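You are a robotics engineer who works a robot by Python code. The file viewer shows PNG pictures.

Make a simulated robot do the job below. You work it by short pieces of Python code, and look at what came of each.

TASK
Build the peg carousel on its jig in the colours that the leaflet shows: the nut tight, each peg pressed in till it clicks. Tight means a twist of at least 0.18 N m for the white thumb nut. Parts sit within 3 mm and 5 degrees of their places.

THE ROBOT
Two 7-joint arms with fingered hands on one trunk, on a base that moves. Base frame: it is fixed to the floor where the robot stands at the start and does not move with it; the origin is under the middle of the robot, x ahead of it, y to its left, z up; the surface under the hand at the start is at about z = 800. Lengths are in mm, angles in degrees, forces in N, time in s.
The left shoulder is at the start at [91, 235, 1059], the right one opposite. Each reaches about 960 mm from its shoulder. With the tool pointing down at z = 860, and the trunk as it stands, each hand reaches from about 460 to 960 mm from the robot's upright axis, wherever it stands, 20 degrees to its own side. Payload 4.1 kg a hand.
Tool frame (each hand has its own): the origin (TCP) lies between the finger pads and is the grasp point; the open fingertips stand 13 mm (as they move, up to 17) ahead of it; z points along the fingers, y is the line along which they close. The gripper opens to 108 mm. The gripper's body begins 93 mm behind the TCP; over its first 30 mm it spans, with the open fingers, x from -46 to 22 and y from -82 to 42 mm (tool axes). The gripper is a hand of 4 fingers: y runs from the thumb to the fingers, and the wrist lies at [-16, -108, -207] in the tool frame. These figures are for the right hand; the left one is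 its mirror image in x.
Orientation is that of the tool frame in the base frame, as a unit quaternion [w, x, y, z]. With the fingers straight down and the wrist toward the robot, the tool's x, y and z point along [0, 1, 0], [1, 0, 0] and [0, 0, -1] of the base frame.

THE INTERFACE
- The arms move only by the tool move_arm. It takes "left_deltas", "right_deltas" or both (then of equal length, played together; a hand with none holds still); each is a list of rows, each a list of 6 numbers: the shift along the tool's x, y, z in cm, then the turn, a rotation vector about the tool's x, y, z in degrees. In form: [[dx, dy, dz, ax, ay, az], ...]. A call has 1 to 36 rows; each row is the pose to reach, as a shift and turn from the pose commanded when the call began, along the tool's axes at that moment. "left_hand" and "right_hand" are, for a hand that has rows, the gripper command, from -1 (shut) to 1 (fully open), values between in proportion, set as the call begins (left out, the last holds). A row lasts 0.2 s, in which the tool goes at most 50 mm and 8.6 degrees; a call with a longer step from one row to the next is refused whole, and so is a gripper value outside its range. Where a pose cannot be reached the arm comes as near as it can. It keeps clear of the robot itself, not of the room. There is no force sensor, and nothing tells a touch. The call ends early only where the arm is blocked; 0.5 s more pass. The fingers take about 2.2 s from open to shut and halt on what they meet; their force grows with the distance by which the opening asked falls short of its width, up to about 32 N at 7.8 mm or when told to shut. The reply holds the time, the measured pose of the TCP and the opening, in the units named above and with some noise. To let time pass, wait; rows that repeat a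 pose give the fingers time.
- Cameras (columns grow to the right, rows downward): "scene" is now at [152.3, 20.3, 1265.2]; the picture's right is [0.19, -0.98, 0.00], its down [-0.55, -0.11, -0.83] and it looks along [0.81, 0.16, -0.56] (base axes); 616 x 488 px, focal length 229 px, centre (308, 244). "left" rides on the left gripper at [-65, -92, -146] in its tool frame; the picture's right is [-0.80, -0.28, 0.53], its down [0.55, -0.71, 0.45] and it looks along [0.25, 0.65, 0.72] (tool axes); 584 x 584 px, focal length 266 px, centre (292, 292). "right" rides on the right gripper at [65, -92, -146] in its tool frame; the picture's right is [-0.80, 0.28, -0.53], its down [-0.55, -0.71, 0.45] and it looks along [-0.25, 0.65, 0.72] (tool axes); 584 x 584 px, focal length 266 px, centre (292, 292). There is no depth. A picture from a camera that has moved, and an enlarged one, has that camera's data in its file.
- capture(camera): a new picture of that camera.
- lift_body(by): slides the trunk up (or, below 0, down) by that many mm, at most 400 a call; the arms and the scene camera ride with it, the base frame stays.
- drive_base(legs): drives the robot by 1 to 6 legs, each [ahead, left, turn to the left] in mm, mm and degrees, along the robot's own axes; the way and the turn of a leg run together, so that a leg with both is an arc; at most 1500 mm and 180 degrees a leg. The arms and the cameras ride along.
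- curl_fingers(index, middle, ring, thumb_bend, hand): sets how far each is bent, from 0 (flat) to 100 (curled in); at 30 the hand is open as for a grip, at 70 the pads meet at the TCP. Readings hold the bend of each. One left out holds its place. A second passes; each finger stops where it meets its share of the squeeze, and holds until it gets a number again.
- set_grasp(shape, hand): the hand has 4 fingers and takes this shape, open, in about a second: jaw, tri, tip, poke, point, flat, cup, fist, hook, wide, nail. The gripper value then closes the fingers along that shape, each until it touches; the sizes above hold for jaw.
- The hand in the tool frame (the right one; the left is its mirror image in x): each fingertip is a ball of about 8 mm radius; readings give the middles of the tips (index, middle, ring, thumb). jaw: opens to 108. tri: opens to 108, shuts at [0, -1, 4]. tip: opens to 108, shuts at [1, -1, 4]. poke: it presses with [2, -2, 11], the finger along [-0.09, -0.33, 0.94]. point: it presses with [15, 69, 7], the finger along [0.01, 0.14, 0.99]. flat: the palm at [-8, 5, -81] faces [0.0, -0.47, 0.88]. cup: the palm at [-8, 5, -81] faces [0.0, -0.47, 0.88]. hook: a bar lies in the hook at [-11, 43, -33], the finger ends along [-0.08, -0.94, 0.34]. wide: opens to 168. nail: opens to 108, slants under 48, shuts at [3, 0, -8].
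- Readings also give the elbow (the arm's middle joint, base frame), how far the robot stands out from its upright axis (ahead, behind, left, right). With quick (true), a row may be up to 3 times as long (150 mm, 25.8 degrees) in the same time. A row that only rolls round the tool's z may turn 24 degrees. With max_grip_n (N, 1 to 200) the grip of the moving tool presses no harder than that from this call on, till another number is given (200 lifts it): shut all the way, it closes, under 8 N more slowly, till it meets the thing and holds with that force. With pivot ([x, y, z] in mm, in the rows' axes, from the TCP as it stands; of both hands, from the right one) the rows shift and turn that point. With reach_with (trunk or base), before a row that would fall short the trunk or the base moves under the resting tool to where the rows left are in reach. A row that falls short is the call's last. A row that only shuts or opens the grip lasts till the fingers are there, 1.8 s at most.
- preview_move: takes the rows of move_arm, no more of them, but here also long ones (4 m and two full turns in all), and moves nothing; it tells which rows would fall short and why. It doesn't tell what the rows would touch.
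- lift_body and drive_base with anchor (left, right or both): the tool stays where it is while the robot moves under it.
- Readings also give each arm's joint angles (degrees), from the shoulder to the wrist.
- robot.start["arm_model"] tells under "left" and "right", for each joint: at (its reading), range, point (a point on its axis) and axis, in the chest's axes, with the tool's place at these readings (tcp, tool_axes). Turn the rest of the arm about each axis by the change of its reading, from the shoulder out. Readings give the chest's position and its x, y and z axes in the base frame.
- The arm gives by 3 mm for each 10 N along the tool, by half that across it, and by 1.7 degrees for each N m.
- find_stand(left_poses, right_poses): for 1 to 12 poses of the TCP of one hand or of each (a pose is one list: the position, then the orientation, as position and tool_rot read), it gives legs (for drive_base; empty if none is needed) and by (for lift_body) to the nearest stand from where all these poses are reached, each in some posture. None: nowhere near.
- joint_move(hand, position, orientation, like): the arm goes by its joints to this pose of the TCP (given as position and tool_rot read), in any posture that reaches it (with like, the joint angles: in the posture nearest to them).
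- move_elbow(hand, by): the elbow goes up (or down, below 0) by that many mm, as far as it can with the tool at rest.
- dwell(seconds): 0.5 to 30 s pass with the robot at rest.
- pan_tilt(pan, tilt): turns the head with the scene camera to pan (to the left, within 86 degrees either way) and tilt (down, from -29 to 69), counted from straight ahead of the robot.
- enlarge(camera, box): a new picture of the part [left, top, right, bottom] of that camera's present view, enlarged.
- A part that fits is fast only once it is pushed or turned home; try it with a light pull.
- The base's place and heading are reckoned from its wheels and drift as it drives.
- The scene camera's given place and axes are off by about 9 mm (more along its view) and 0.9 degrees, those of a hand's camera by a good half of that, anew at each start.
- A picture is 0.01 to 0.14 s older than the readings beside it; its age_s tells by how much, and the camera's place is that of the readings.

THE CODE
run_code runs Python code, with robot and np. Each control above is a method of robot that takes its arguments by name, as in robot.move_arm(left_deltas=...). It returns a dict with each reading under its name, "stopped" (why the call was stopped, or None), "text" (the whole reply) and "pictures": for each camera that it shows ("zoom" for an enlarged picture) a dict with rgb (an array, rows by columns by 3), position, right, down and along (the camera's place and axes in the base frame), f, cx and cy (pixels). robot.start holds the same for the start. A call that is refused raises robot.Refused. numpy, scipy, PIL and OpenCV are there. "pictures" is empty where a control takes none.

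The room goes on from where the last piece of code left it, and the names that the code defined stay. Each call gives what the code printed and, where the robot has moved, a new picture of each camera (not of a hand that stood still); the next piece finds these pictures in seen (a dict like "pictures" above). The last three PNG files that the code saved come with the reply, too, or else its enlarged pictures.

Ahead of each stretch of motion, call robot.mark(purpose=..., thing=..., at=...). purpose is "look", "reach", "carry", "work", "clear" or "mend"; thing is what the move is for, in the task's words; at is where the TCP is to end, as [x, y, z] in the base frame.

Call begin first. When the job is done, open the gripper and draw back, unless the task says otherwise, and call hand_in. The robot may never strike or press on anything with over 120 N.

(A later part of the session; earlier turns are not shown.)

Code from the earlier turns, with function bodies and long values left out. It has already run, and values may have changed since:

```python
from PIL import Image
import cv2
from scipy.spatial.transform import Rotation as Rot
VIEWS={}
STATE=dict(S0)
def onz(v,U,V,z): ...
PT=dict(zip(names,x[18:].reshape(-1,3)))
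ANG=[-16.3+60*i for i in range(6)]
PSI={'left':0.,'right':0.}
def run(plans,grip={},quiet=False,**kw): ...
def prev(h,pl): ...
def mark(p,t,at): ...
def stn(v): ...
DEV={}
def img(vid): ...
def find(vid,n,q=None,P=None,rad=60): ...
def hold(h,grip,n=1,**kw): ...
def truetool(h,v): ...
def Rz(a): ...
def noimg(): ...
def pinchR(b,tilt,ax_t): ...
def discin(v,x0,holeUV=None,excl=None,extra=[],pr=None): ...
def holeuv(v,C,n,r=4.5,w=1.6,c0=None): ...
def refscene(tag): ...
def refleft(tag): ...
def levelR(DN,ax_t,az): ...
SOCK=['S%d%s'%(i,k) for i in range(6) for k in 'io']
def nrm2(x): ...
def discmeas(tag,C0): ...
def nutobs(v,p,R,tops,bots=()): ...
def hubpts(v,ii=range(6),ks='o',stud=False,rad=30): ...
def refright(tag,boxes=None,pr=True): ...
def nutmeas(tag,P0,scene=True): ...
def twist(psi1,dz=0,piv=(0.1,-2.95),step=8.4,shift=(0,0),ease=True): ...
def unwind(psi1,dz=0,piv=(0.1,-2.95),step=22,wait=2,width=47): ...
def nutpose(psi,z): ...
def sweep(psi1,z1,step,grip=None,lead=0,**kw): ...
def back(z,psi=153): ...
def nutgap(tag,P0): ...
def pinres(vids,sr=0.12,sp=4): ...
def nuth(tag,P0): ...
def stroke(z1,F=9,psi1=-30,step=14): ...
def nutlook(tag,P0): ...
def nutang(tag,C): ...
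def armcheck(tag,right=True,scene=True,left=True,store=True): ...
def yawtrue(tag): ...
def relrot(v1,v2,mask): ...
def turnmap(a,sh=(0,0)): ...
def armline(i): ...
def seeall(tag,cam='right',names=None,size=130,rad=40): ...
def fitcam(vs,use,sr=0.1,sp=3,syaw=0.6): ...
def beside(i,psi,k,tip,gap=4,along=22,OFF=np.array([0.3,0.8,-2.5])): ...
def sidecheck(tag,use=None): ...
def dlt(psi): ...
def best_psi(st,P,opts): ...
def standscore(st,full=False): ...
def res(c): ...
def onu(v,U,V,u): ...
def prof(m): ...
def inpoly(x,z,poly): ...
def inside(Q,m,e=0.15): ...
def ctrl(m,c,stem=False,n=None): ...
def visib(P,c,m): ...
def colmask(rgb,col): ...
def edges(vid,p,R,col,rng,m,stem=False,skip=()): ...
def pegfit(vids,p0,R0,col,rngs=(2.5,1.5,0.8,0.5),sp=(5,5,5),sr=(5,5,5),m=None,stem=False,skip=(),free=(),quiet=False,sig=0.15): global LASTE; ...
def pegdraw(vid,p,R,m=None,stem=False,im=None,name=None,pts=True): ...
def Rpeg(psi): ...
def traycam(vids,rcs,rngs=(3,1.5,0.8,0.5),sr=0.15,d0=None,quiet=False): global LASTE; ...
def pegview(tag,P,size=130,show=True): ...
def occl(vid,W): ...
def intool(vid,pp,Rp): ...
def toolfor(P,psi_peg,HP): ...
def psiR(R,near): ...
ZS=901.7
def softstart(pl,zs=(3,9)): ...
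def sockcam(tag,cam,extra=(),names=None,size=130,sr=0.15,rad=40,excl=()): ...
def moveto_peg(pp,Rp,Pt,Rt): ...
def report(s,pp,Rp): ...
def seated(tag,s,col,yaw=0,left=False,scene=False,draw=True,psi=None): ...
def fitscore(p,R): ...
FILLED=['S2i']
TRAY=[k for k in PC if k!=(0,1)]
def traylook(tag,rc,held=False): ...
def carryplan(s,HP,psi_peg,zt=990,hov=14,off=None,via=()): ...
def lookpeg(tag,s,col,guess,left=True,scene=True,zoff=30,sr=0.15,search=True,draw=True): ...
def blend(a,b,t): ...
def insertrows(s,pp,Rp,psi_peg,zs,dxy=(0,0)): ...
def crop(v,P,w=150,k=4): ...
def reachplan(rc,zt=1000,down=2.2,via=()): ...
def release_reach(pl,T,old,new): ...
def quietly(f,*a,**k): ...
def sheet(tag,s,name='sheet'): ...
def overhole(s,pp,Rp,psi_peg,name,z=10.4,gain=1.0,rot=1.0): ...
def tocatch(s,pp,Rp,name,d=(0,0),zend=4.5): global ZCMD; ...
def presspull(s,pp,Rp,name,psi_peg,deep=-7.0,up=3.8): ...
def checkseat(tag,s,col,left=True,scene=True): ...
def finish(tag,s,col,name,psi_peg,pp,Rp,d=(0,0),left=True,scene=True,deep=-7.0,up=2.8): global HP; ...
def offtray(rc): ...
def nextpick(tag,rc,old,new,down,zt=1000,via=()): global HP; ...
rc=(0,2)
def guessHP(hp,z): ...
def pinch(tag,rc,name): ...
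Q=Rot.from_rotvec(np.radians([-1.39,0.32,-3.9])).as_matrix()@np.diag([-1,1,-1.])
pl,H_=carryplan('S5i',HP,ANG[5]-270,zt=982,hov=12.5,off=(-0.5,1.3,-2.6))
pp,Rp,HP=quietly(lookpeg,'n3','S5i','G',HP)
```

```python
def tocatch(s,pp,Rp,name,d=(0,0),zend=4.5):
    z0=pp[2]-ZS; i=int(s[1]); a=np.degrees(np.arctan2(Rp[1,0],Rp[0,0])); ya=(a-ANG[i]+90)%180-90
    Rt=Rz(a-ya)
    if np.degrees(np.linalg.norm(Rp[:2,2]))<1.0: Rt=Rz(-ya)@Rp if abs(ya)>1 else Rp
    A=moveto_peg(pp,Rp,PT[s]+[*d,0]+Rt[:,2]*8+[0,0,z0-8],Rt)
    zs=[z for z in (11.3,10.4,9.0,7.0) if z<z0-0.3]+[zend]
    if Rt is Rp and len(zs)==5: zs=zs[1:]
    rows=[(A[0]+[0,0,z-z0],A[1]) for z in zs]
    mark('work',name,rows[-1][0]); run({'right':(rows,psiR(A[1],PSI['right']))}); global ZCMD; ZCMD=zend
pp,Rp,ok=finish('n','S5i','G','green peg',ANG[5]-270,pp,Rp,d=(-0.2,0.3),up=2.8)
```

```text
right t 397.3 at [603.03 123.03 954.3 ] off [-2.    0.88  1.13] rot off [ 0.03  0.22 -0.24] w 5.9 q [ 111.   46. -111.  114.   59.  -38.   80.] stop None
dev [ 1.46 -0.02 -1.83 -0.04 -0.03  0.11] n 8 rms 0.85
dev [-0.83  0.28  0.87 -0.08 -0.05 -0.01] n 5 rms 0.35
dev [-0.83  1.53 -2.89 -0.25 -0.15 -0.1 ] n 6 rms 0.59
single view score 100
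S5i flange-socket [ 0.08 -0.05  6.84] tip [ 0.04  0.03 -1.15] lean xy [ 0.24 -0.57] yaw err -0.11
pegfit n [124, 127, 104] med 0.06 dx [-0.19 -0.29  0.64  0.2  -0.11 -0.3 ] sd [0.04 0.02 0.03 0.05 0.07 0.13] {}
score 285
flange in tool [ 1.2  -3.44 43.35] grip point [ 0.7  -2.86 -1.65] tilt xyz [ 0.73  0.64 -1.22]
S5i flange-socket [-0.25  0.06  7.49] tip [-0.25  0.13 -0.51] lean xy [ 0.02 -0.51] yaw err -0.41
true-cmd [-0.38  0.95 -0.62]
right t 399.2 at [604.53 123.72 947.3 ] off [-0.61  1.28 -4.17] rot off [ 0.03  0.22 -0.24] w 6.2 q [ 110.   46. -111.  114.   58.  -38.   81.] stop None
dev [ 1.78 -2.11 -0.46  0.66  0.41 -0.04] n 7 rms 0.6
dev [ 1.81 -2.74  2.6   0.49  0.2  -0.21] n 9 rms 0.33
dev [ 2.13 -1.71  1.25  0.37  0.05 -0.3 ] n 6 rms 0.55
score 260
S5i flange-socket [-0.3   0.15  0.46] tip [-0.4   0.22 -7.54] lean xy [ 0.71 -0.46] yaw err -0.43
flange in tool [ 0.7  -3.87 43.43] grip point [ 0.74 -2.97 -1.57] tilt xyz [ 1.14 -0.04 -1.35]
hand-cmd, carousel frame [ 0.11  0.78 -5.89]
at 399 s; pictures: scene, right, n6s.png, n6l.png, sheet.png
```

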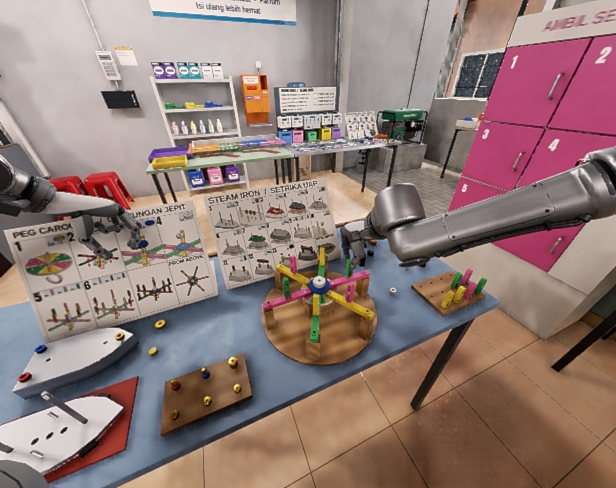

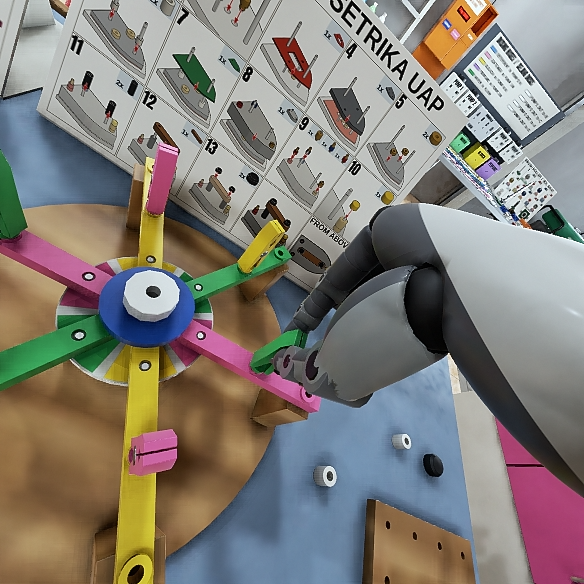

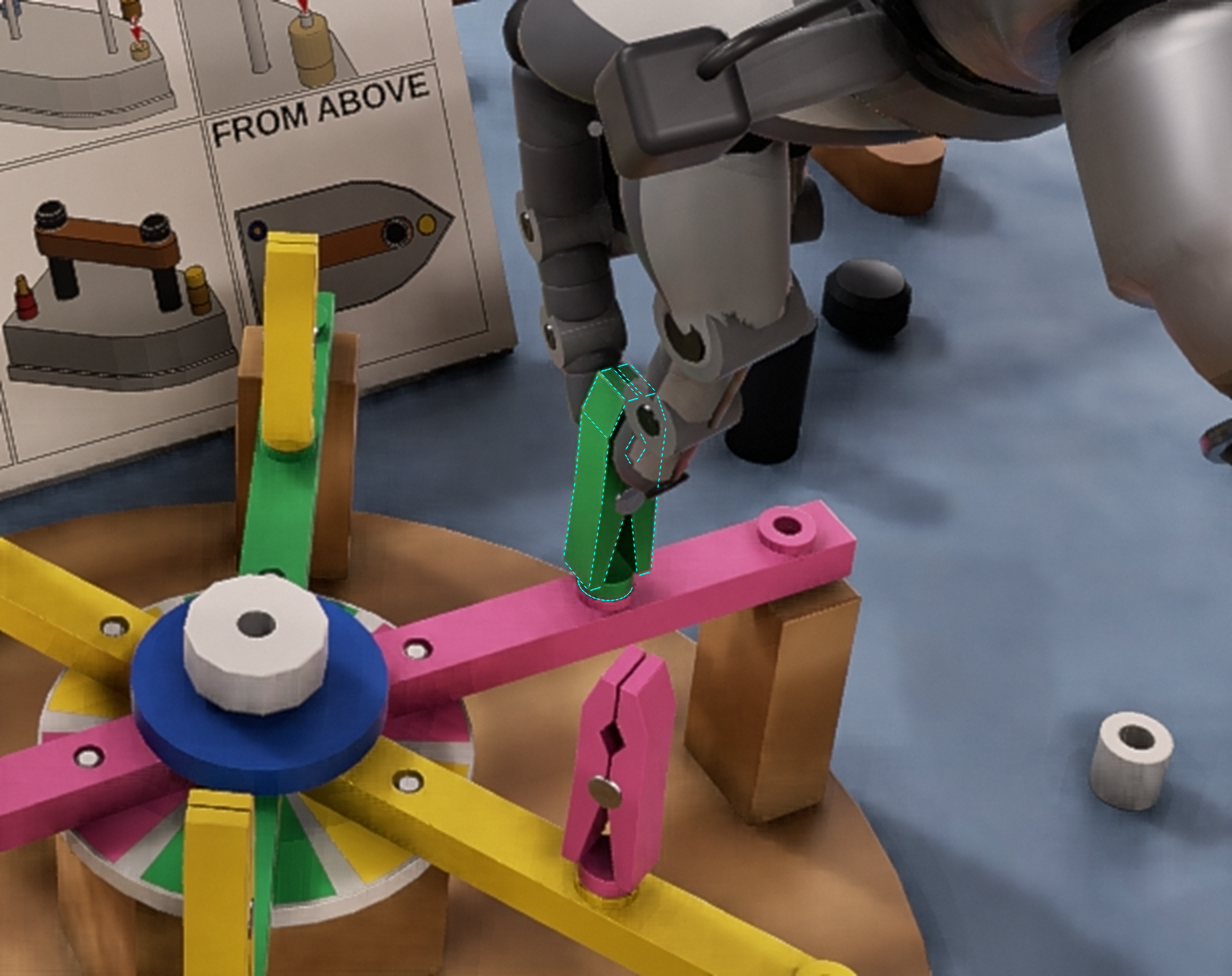

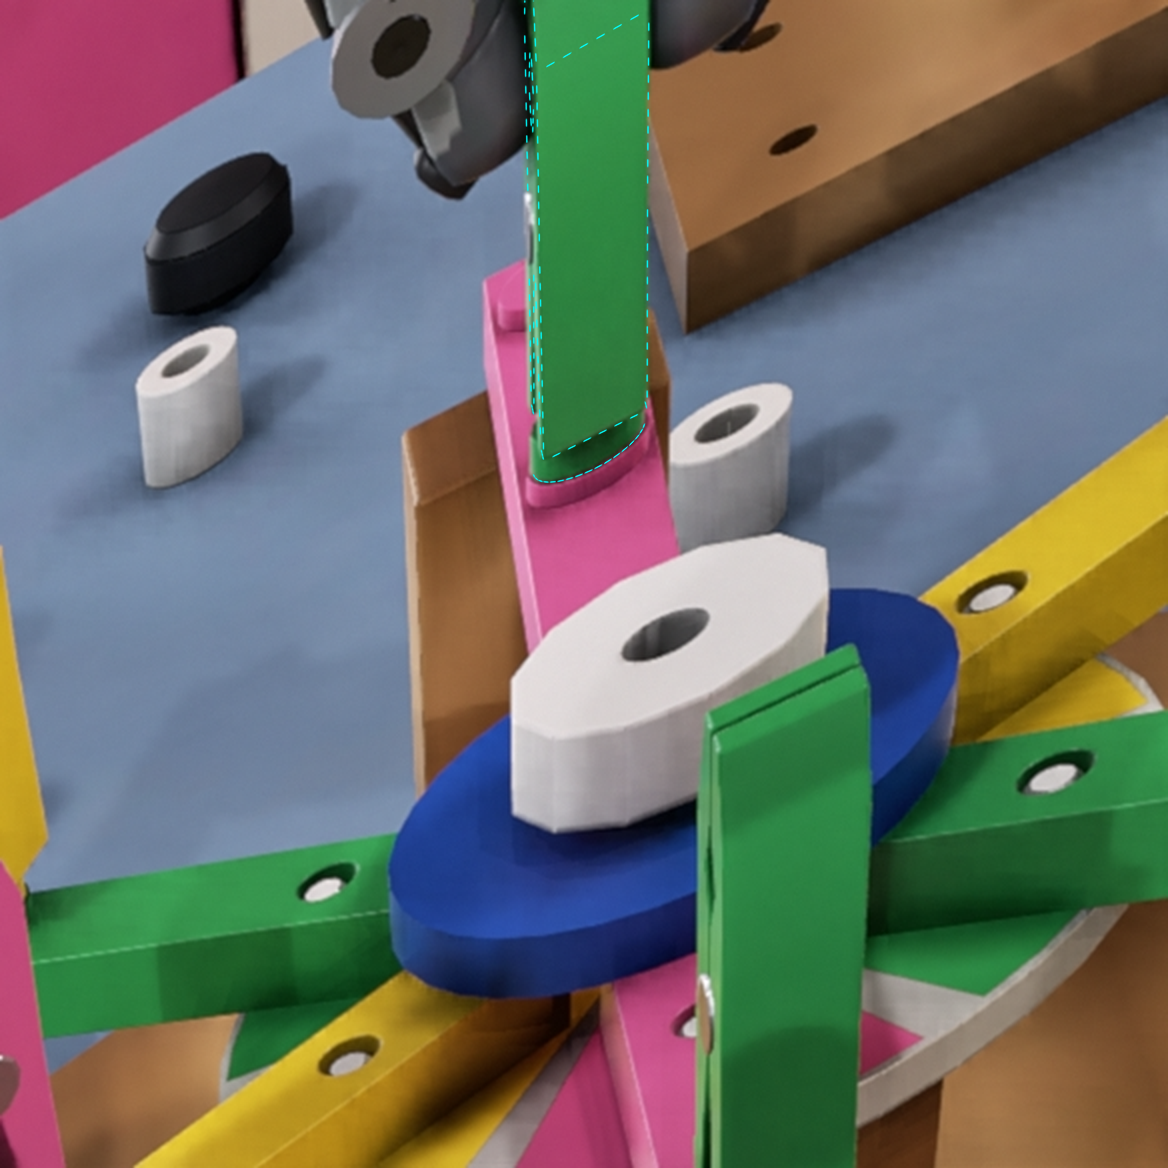

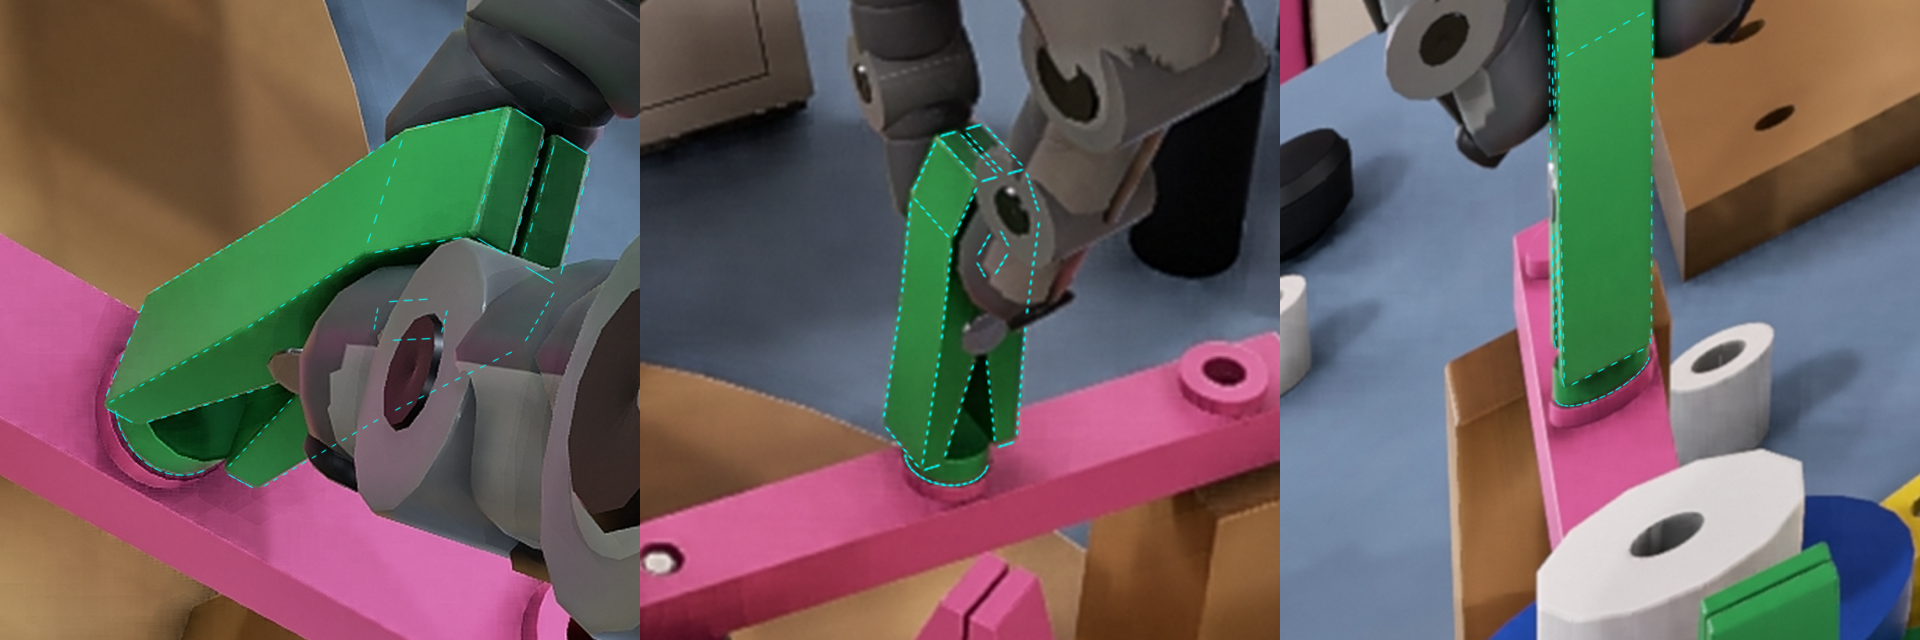

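```python
def cropc(v,q,w,k):
    return cv2.resize(img(v)[int(q[1])-w//2:int(q[1])+w//2,int(q[0])-w//2:int(q[0])+w//2],None,fx=k,fy=k,interpolation=cv2.INTER_CUBIC)
top=np.hstack([cropc('n6a',(385,745),200,2.4),cropc('h7a',(370,795),200,2.4),cropc('i7a',(375,745),200,2.4),cropc('i10a',(375,745),200,2.4)])
bot=np.hstack([cropc('n6l',(590,460),160,3),cropc('h9l',(575,835),160,3),cropc('i7l',(622,800),160,3),cropc('i10l',(622,800),160,3)])
noimg(); Image.fromarray(np.vstack([top,bot])).save('cmp.png')
```

```text
at 399 s; pictures: none.png, cmp.png
```

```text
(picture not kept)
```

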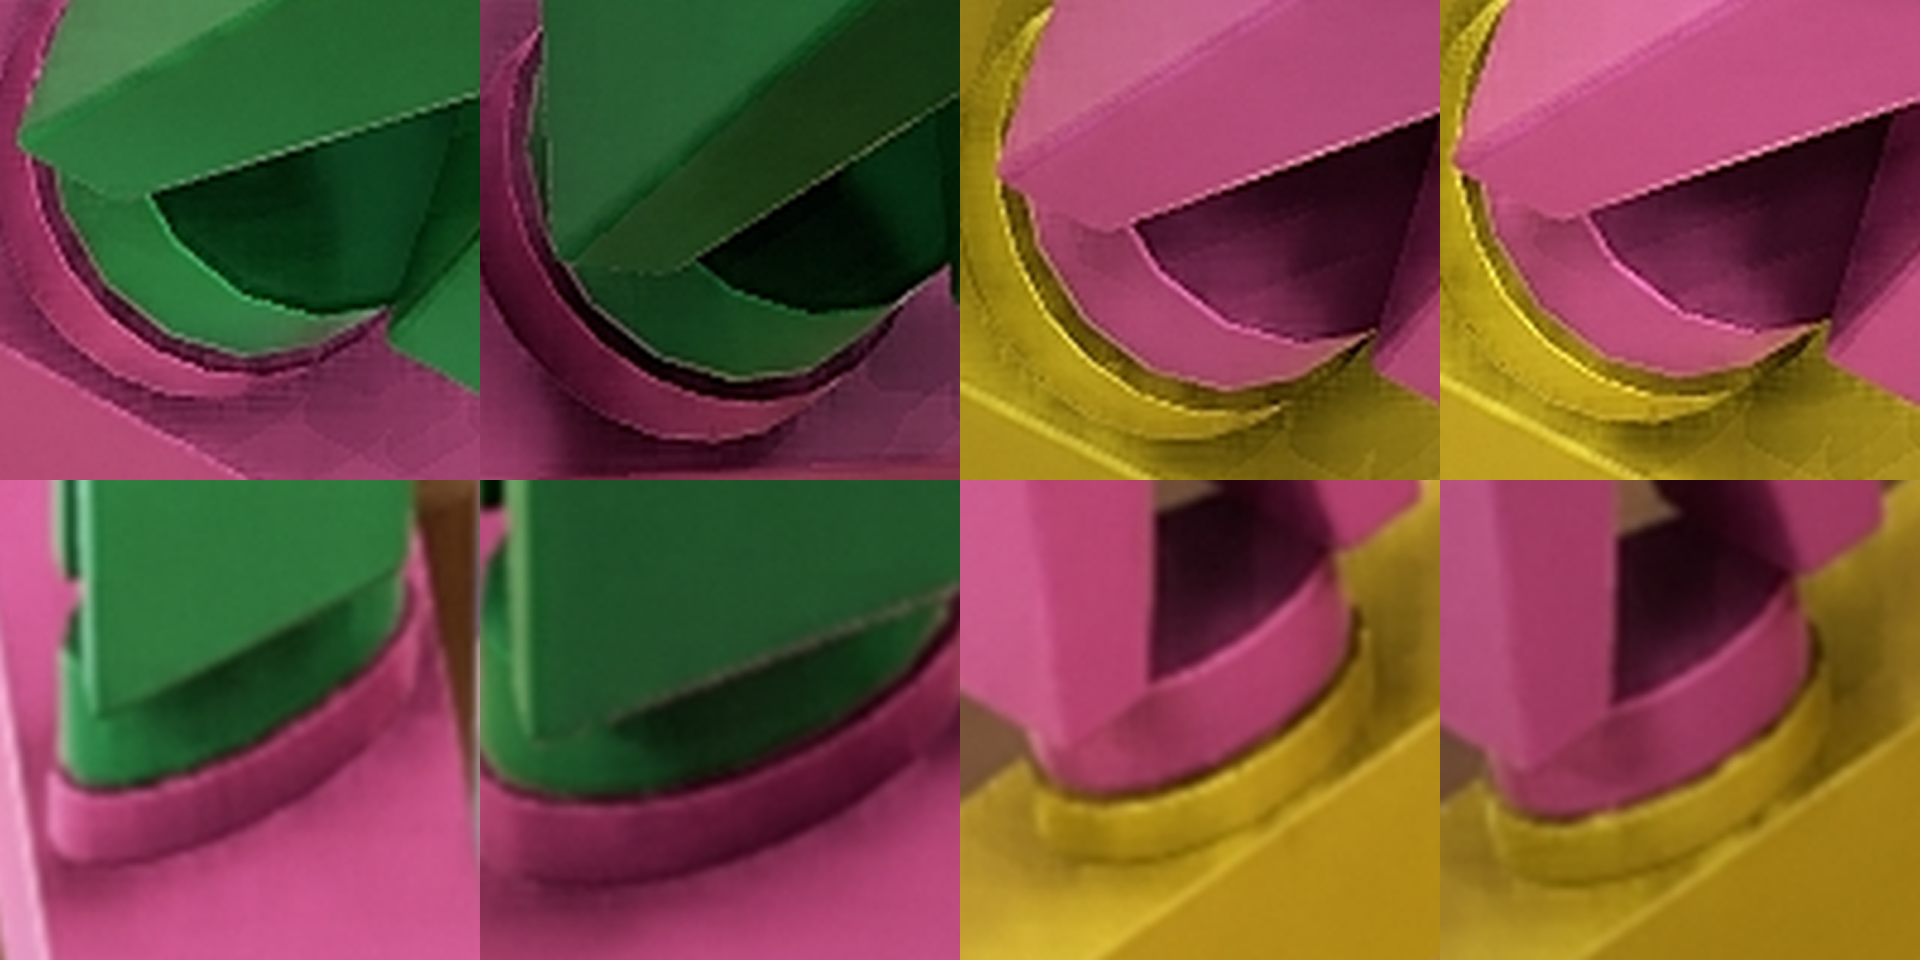

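```python
FILLED.append('S5i'); rc=(1,3)
ok=nextpick('o',rc,'green peg','pink peg for the outer socket of the far pink arm',2.3)
def track(tag):
    vs,o=quietly(sockcam,tag,'scene',size=103,names=SOCK+['p%do'%i for i in range(6)],excl=FILLED,sr=0.2)
    a=-DEV[stn(VIEWS[vs[0]])][5]; turnmap(a); print('turned',round(a,2),'ANG0',round(ANG[0],2))
track('o2S')
if ok:
    pl,H_=carryplan('S2o',HP,ANG[2]-90,zt=1030,hov=12.5,off=(0.3,2.0,-2.7)); print(np.array([p for p,R in pl[0]]).round(0).T); prev('right',pl)
noimg()
```

```text
22 every row is in reach
right t 404.4 at [ 593.67 -259.85  866.8 ] off [-3.63 -0.25  0.1 ] rot off [-0.07 -0.09 -0.43] w 20.4 q [  91.   65. -106.   83.  113.  -28.   -8.] stop None
[[-0.1, 18.4, 4.9], [-8.8, -3.7, -51.2], [-26.6, -7.9, -60.5], [-1.5, -19.5, 2.5]]
traycam dev [ 1.43 -0.19 -0.82  0.03  0.02 -0.11] n [143, 160, 137, 173, 132, 109] med 0.10
true-cmd [-2.32 -0.56 -0.77]
score 131 peg moved [-0.03  0.1  -0.04]
flange in tool [ 0.2  -1.28 45.76] grip point [ 0.03 -1.1   0.76] tilt xyz [ 0.23  0.22 -0.56]
right t 405.9 at [ 593.68 -259.35  866.6 ] off [-3.63  0.25 -0.1 ] rot off [-0.07 -0.09 -0.43] w 9.0 q [  91.   65. -107.   83.  113.  -28.   -8.] stop None
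[[1.1, 9.0, 4.3], [-9.1, -3.1, -57.0], [-26.9, -8.5, -65.7], [-0.2, -12.2, 2.4]] [70.0, 97.0, 99.0, 65.0]
traycam dev [ 1.23 -0.18 -0.83  0.04 -0.03 -0.1 ] n [161, 135, 177, 141, 109] med 0.11
true-cmd [-2.38 -0.01 -0.89]
score 104 peg moved [-0.55  0.44  0.1 ]
flange in tool [ 0.1  -1.82 45.51] grip point [ 0.32 -2.23  0.51] tilt xyz [-0.51 -0.28 -2.41]
[ 0.44 -2.77 45.19]
dev [-0.03  3.83  0.62  0.05 -0.02 -0.49] n 9 rms 0.28
turned 0.49 ANG0 -15.97
[[ 597.  597.  597.  597.  597.  597.  596.  593.  590.  586.  583.  580.  576.  573.  570.  566.  563.  560.  556.  553.  550.  548.  548.  548.  548.]
 [-260. -260. -260. -260. -260. -259. -245. -206. -165. -125.  -84.  -43.   -2.   38.   79.  120.  161.  202.  242.  283.  323.  343.  345.  345.  345.]
 [ 870.  876.  886.  909.  943.  983. 1020. 1030. 1031. 1031. 1031. 1032. 1032. 1032. 1033. 1033. 1033. 1034. 1034. 1034. 1029. 1005.  981.  967.  962.]]
25 rows; every row is in reach
right fingertips at the last pose, as now bent (base frame): [[553.0, 351.0, 956.0], [540.0, 339.0, 1017.0], [540.0, 321.0, 1026.0], [531.0, 346.0, 958.0]]
at 406 s; pictures: scene, right, o1a.png, o2a.png, none.png
```

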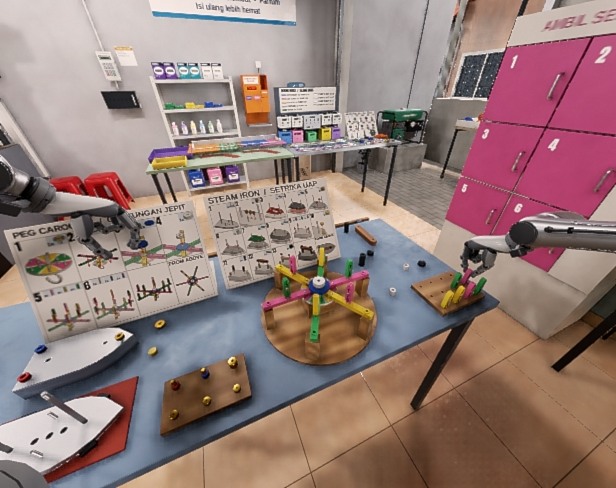

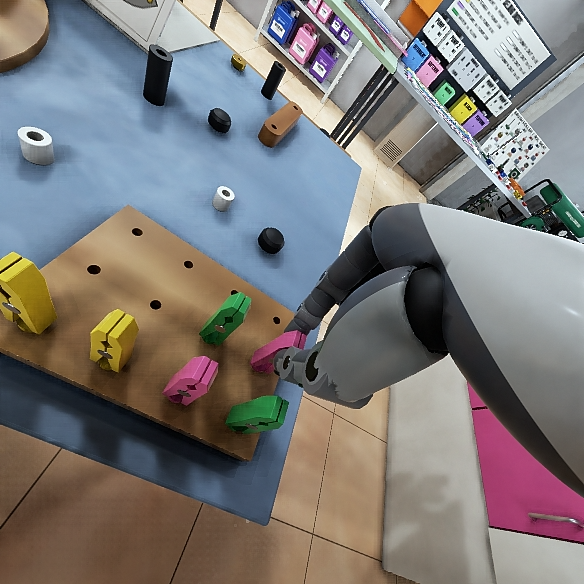

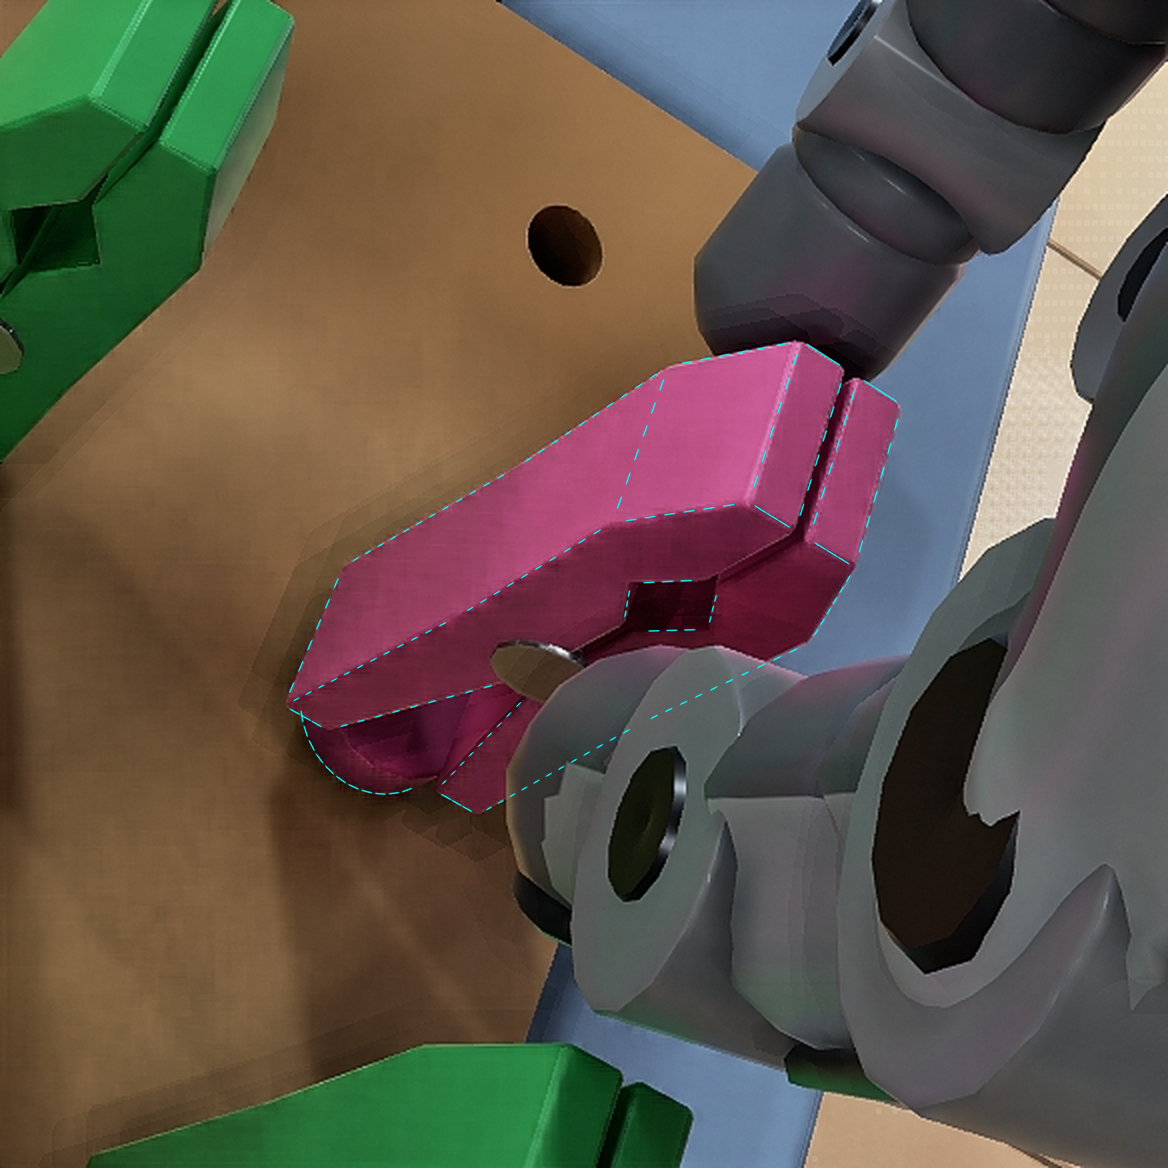

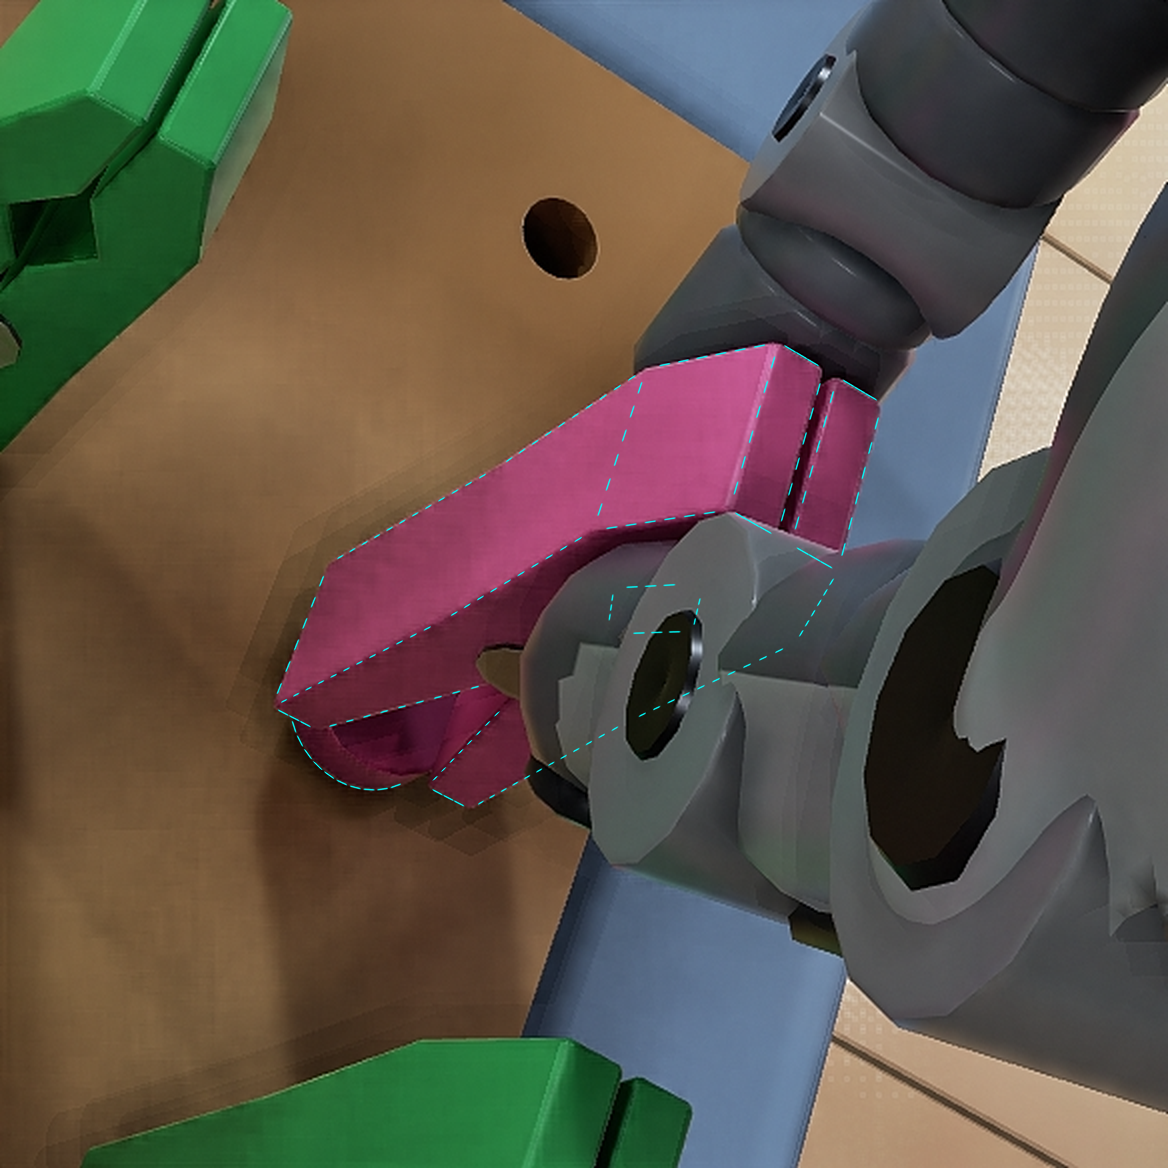

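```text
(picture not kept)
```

```python
mark('carry','pink peg to the outer socket of a pink arm',H_)
run({'right':pl})
print(STATE['right_fingertips'])
pp,Rp,HP=quietly(lookpeg,'o3','S2o','P',HP); sheet('o3','S2o')
```

```text
right t 411.4 at [548.73 347.55 960.3 ] off [ 0.65  2.06 -1.83] rot off [0.25 0.1  0.02] w 8.5 q [ 121.   22. -106.  115.   60.  -50.  107.] stop None
[[1.1, 9.0, 4.3], [-8.7, -2.4, -63.7], [-27.5, -4.1, -70.4], [0.3, -13.5, 2.3]]
dev [ 0.11  0.32 -1.11 -0.01  0.   -0.04] n 5 rms 0.24
dev [-0.97  0.39  0.76 -0.01  0.05  0.04] n 3 rms 0.21
dev [-1.01  0.3  -0.79 -0.02 -0.07 -0.05] n 4 rms 0.71
single view score 109
S2o flange-socket [ 0.77  0.07 12.16] tip [0.91 0.05 4.16] lean xy [-0.98  0.16] yaw err -0.83
pegfit n [130, 59, 160] med 0.10 dx [-0.09  0.01  0.11  0.17  0.05  0.03] sd [0.03 0.02 0.03 0.04 0.05 0.14] {}
score 226
flange in tool [ 0.05 -2.42 45.2 ] grip point [ 0.35 -2.19  0.2 ] tilt xyz [ 0.3  -0.38 -2.45]
S2o flange-socket [ 0.76  0.17 12.27] tip [0.91 0.16 4.27] lean xy [-1.13  0.07] yaw err -0.80
true-cmd [ 0.72  2.29 -2.94]
at 411 s; pictures: scene, right, o3s.png, o3a.png, sheet.png
```

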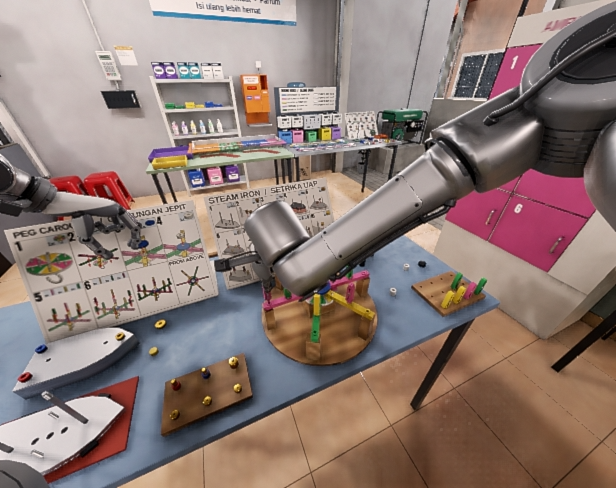

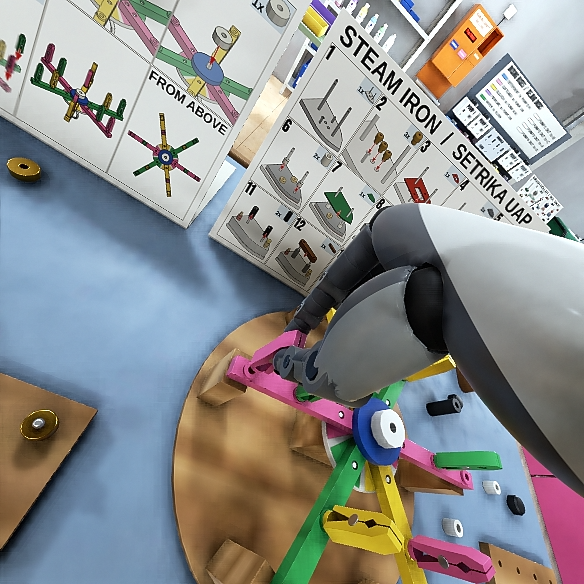

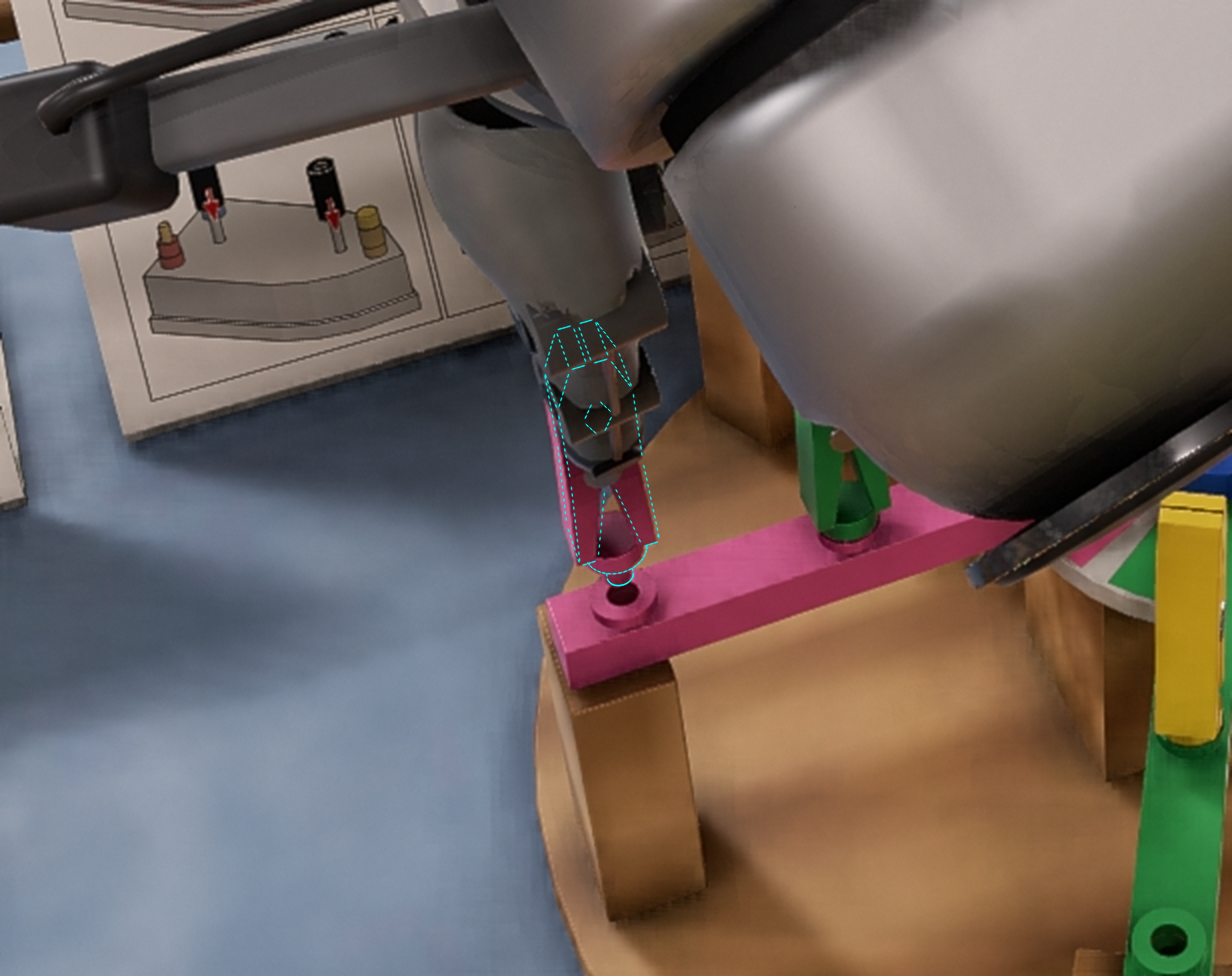

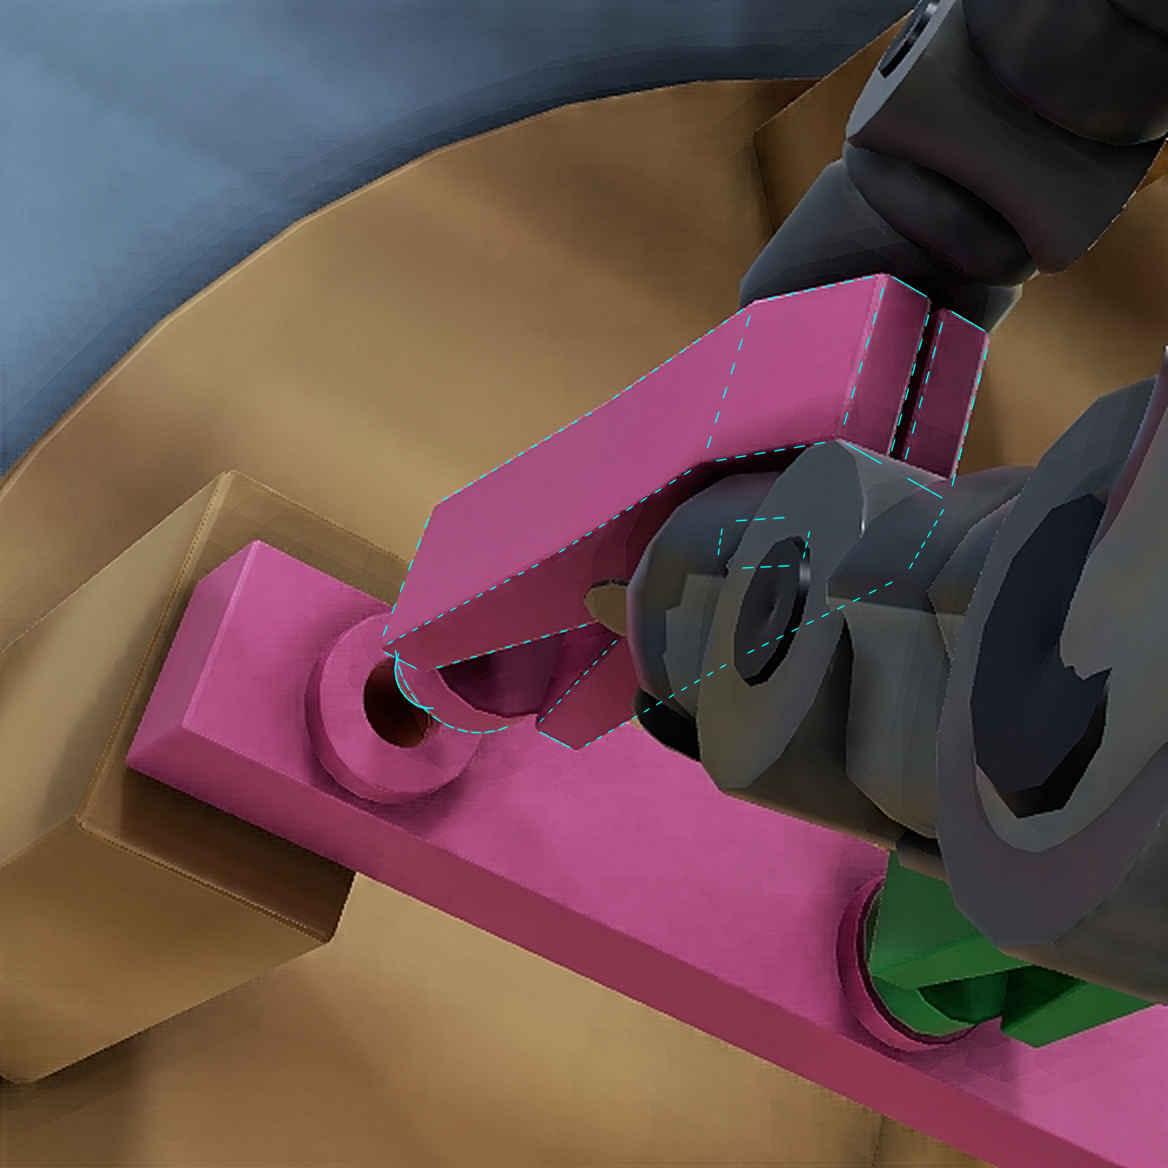

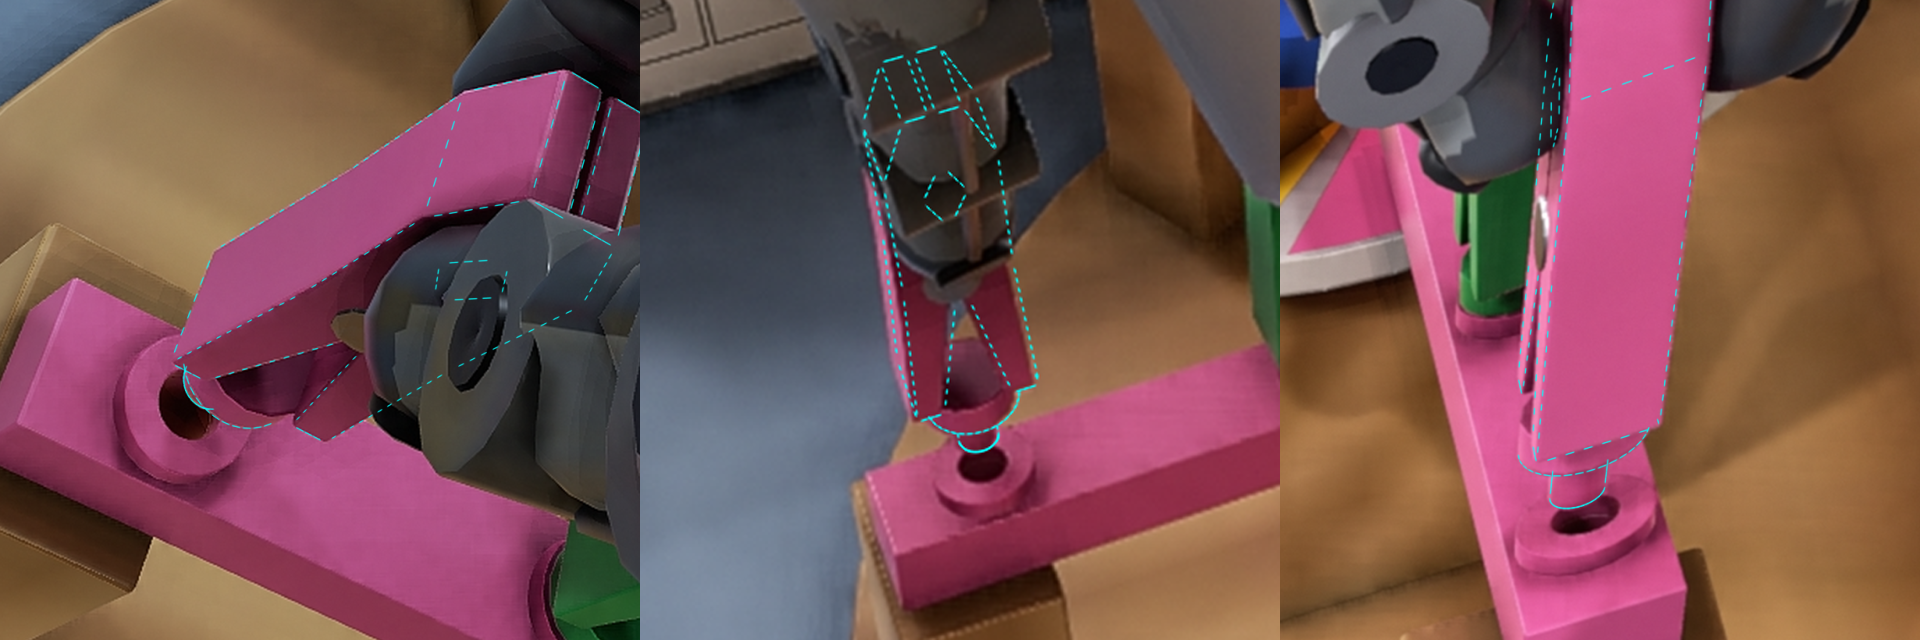

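```python
for v in('o3s','o3l','o3a'):
    c_,r,e=find(v,'S2o',rad=14); print(v,(onz(v,*c_,ZS)-PT['S2o']).round(2),round(r,2),round(e,3))
pp,Rp,ok=finish('o','S2o','P','pink peg',ANG[2]-90,pp,Rp,d=(-0.1,0.25),deep=-8,up=2.8)
```

```text
o3s [-0.52 -0.02  0.02] 3.35 0.019
o3l [-0.09 -0.45  0.02] 3.39 0.015
o3a [ 0.01 -0.54  0.02] 3.45 0.016
right t 412.9 at [548.93 347.95 954.9 ] off [0.73 2.41 0.57] rot off [-0.25  0.07 -0.3 ] w 9.2 q [ 121.   21. -106.  114.   61.  -49.  105.] stop None
dev [-0.01 -0.39 -1.88  0.17 -0.   -0.02] n 5 rms 0.28
dev [-0.53  0.06  0.59  0.03  0.07  0.02] n 3 rms 0.25
dev [-0.08 -0.43 -0.61  0.05 -0.05 -0.14] n 4 rms 0.58
single view score 113
S2o flange-socket [-0.37 -0.38  7.06] tip [-0.35 -0.54 -0.94] lean xy [-0.18  1.17] yaw err -0.64
pegfit n [131, 52, 144] med 0.08 dx [ 0.21  0.24 -0.73 -0.23  0.09 -0.31] sd [0.03 0.02 0.03 0.03 0.05 0.16] {}
score 232
flange in tool [-0.58 -2.65 44.87] grip point [ 0.34 -2.21 -0.12] tilt xyz [ 0.57 -1.15 -1.78]
S2o flange-socket [-0.08 -0.54  6.34] tip [-0.09 -0.7  -1.66] lean xy [0.06 1.14] yaw err -0.95
true-cmd [ 0.72  2.42 -1.43]
right t 414.8 at [548.23 346.85 948.6 ] off [ 0.02  1.76 -4.03] rot off [-0.25  0.07 -0.3 ] w 9.2 q [ 120.   21. -106.  114.   60.  -50.  106.] stop None
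dev [ 0.84  1.8  -1.86 -0.3   0.08 -0.17] n 5 rms 0.34
dev [ 0.09  3.46  0.99 -0.3   0.15 -0.11] n 4 rms 0.22
dev [ 1.11  1.24 -3.78 -0.3  -0.03 -0.25] n 5 rms 0.51
score 208
S2o flange-socket [-0.04 -0.62  0.28] tip [ 0.02 -0.72 -7.72] lean xy [-0.39  0.71] yaw err -0.84
flange in tool [-0.   -2.2  44.87] grip point [ 0.31 -2.32 -0.13] tilt xyz [-0.14 -0.4  -2.05]
hand-cmd, carousel frame [ 0.51  2.5  -5.8 ]
at 415 s; pictures: scene, right, o6s.png, o6l.png, sheet.png
```

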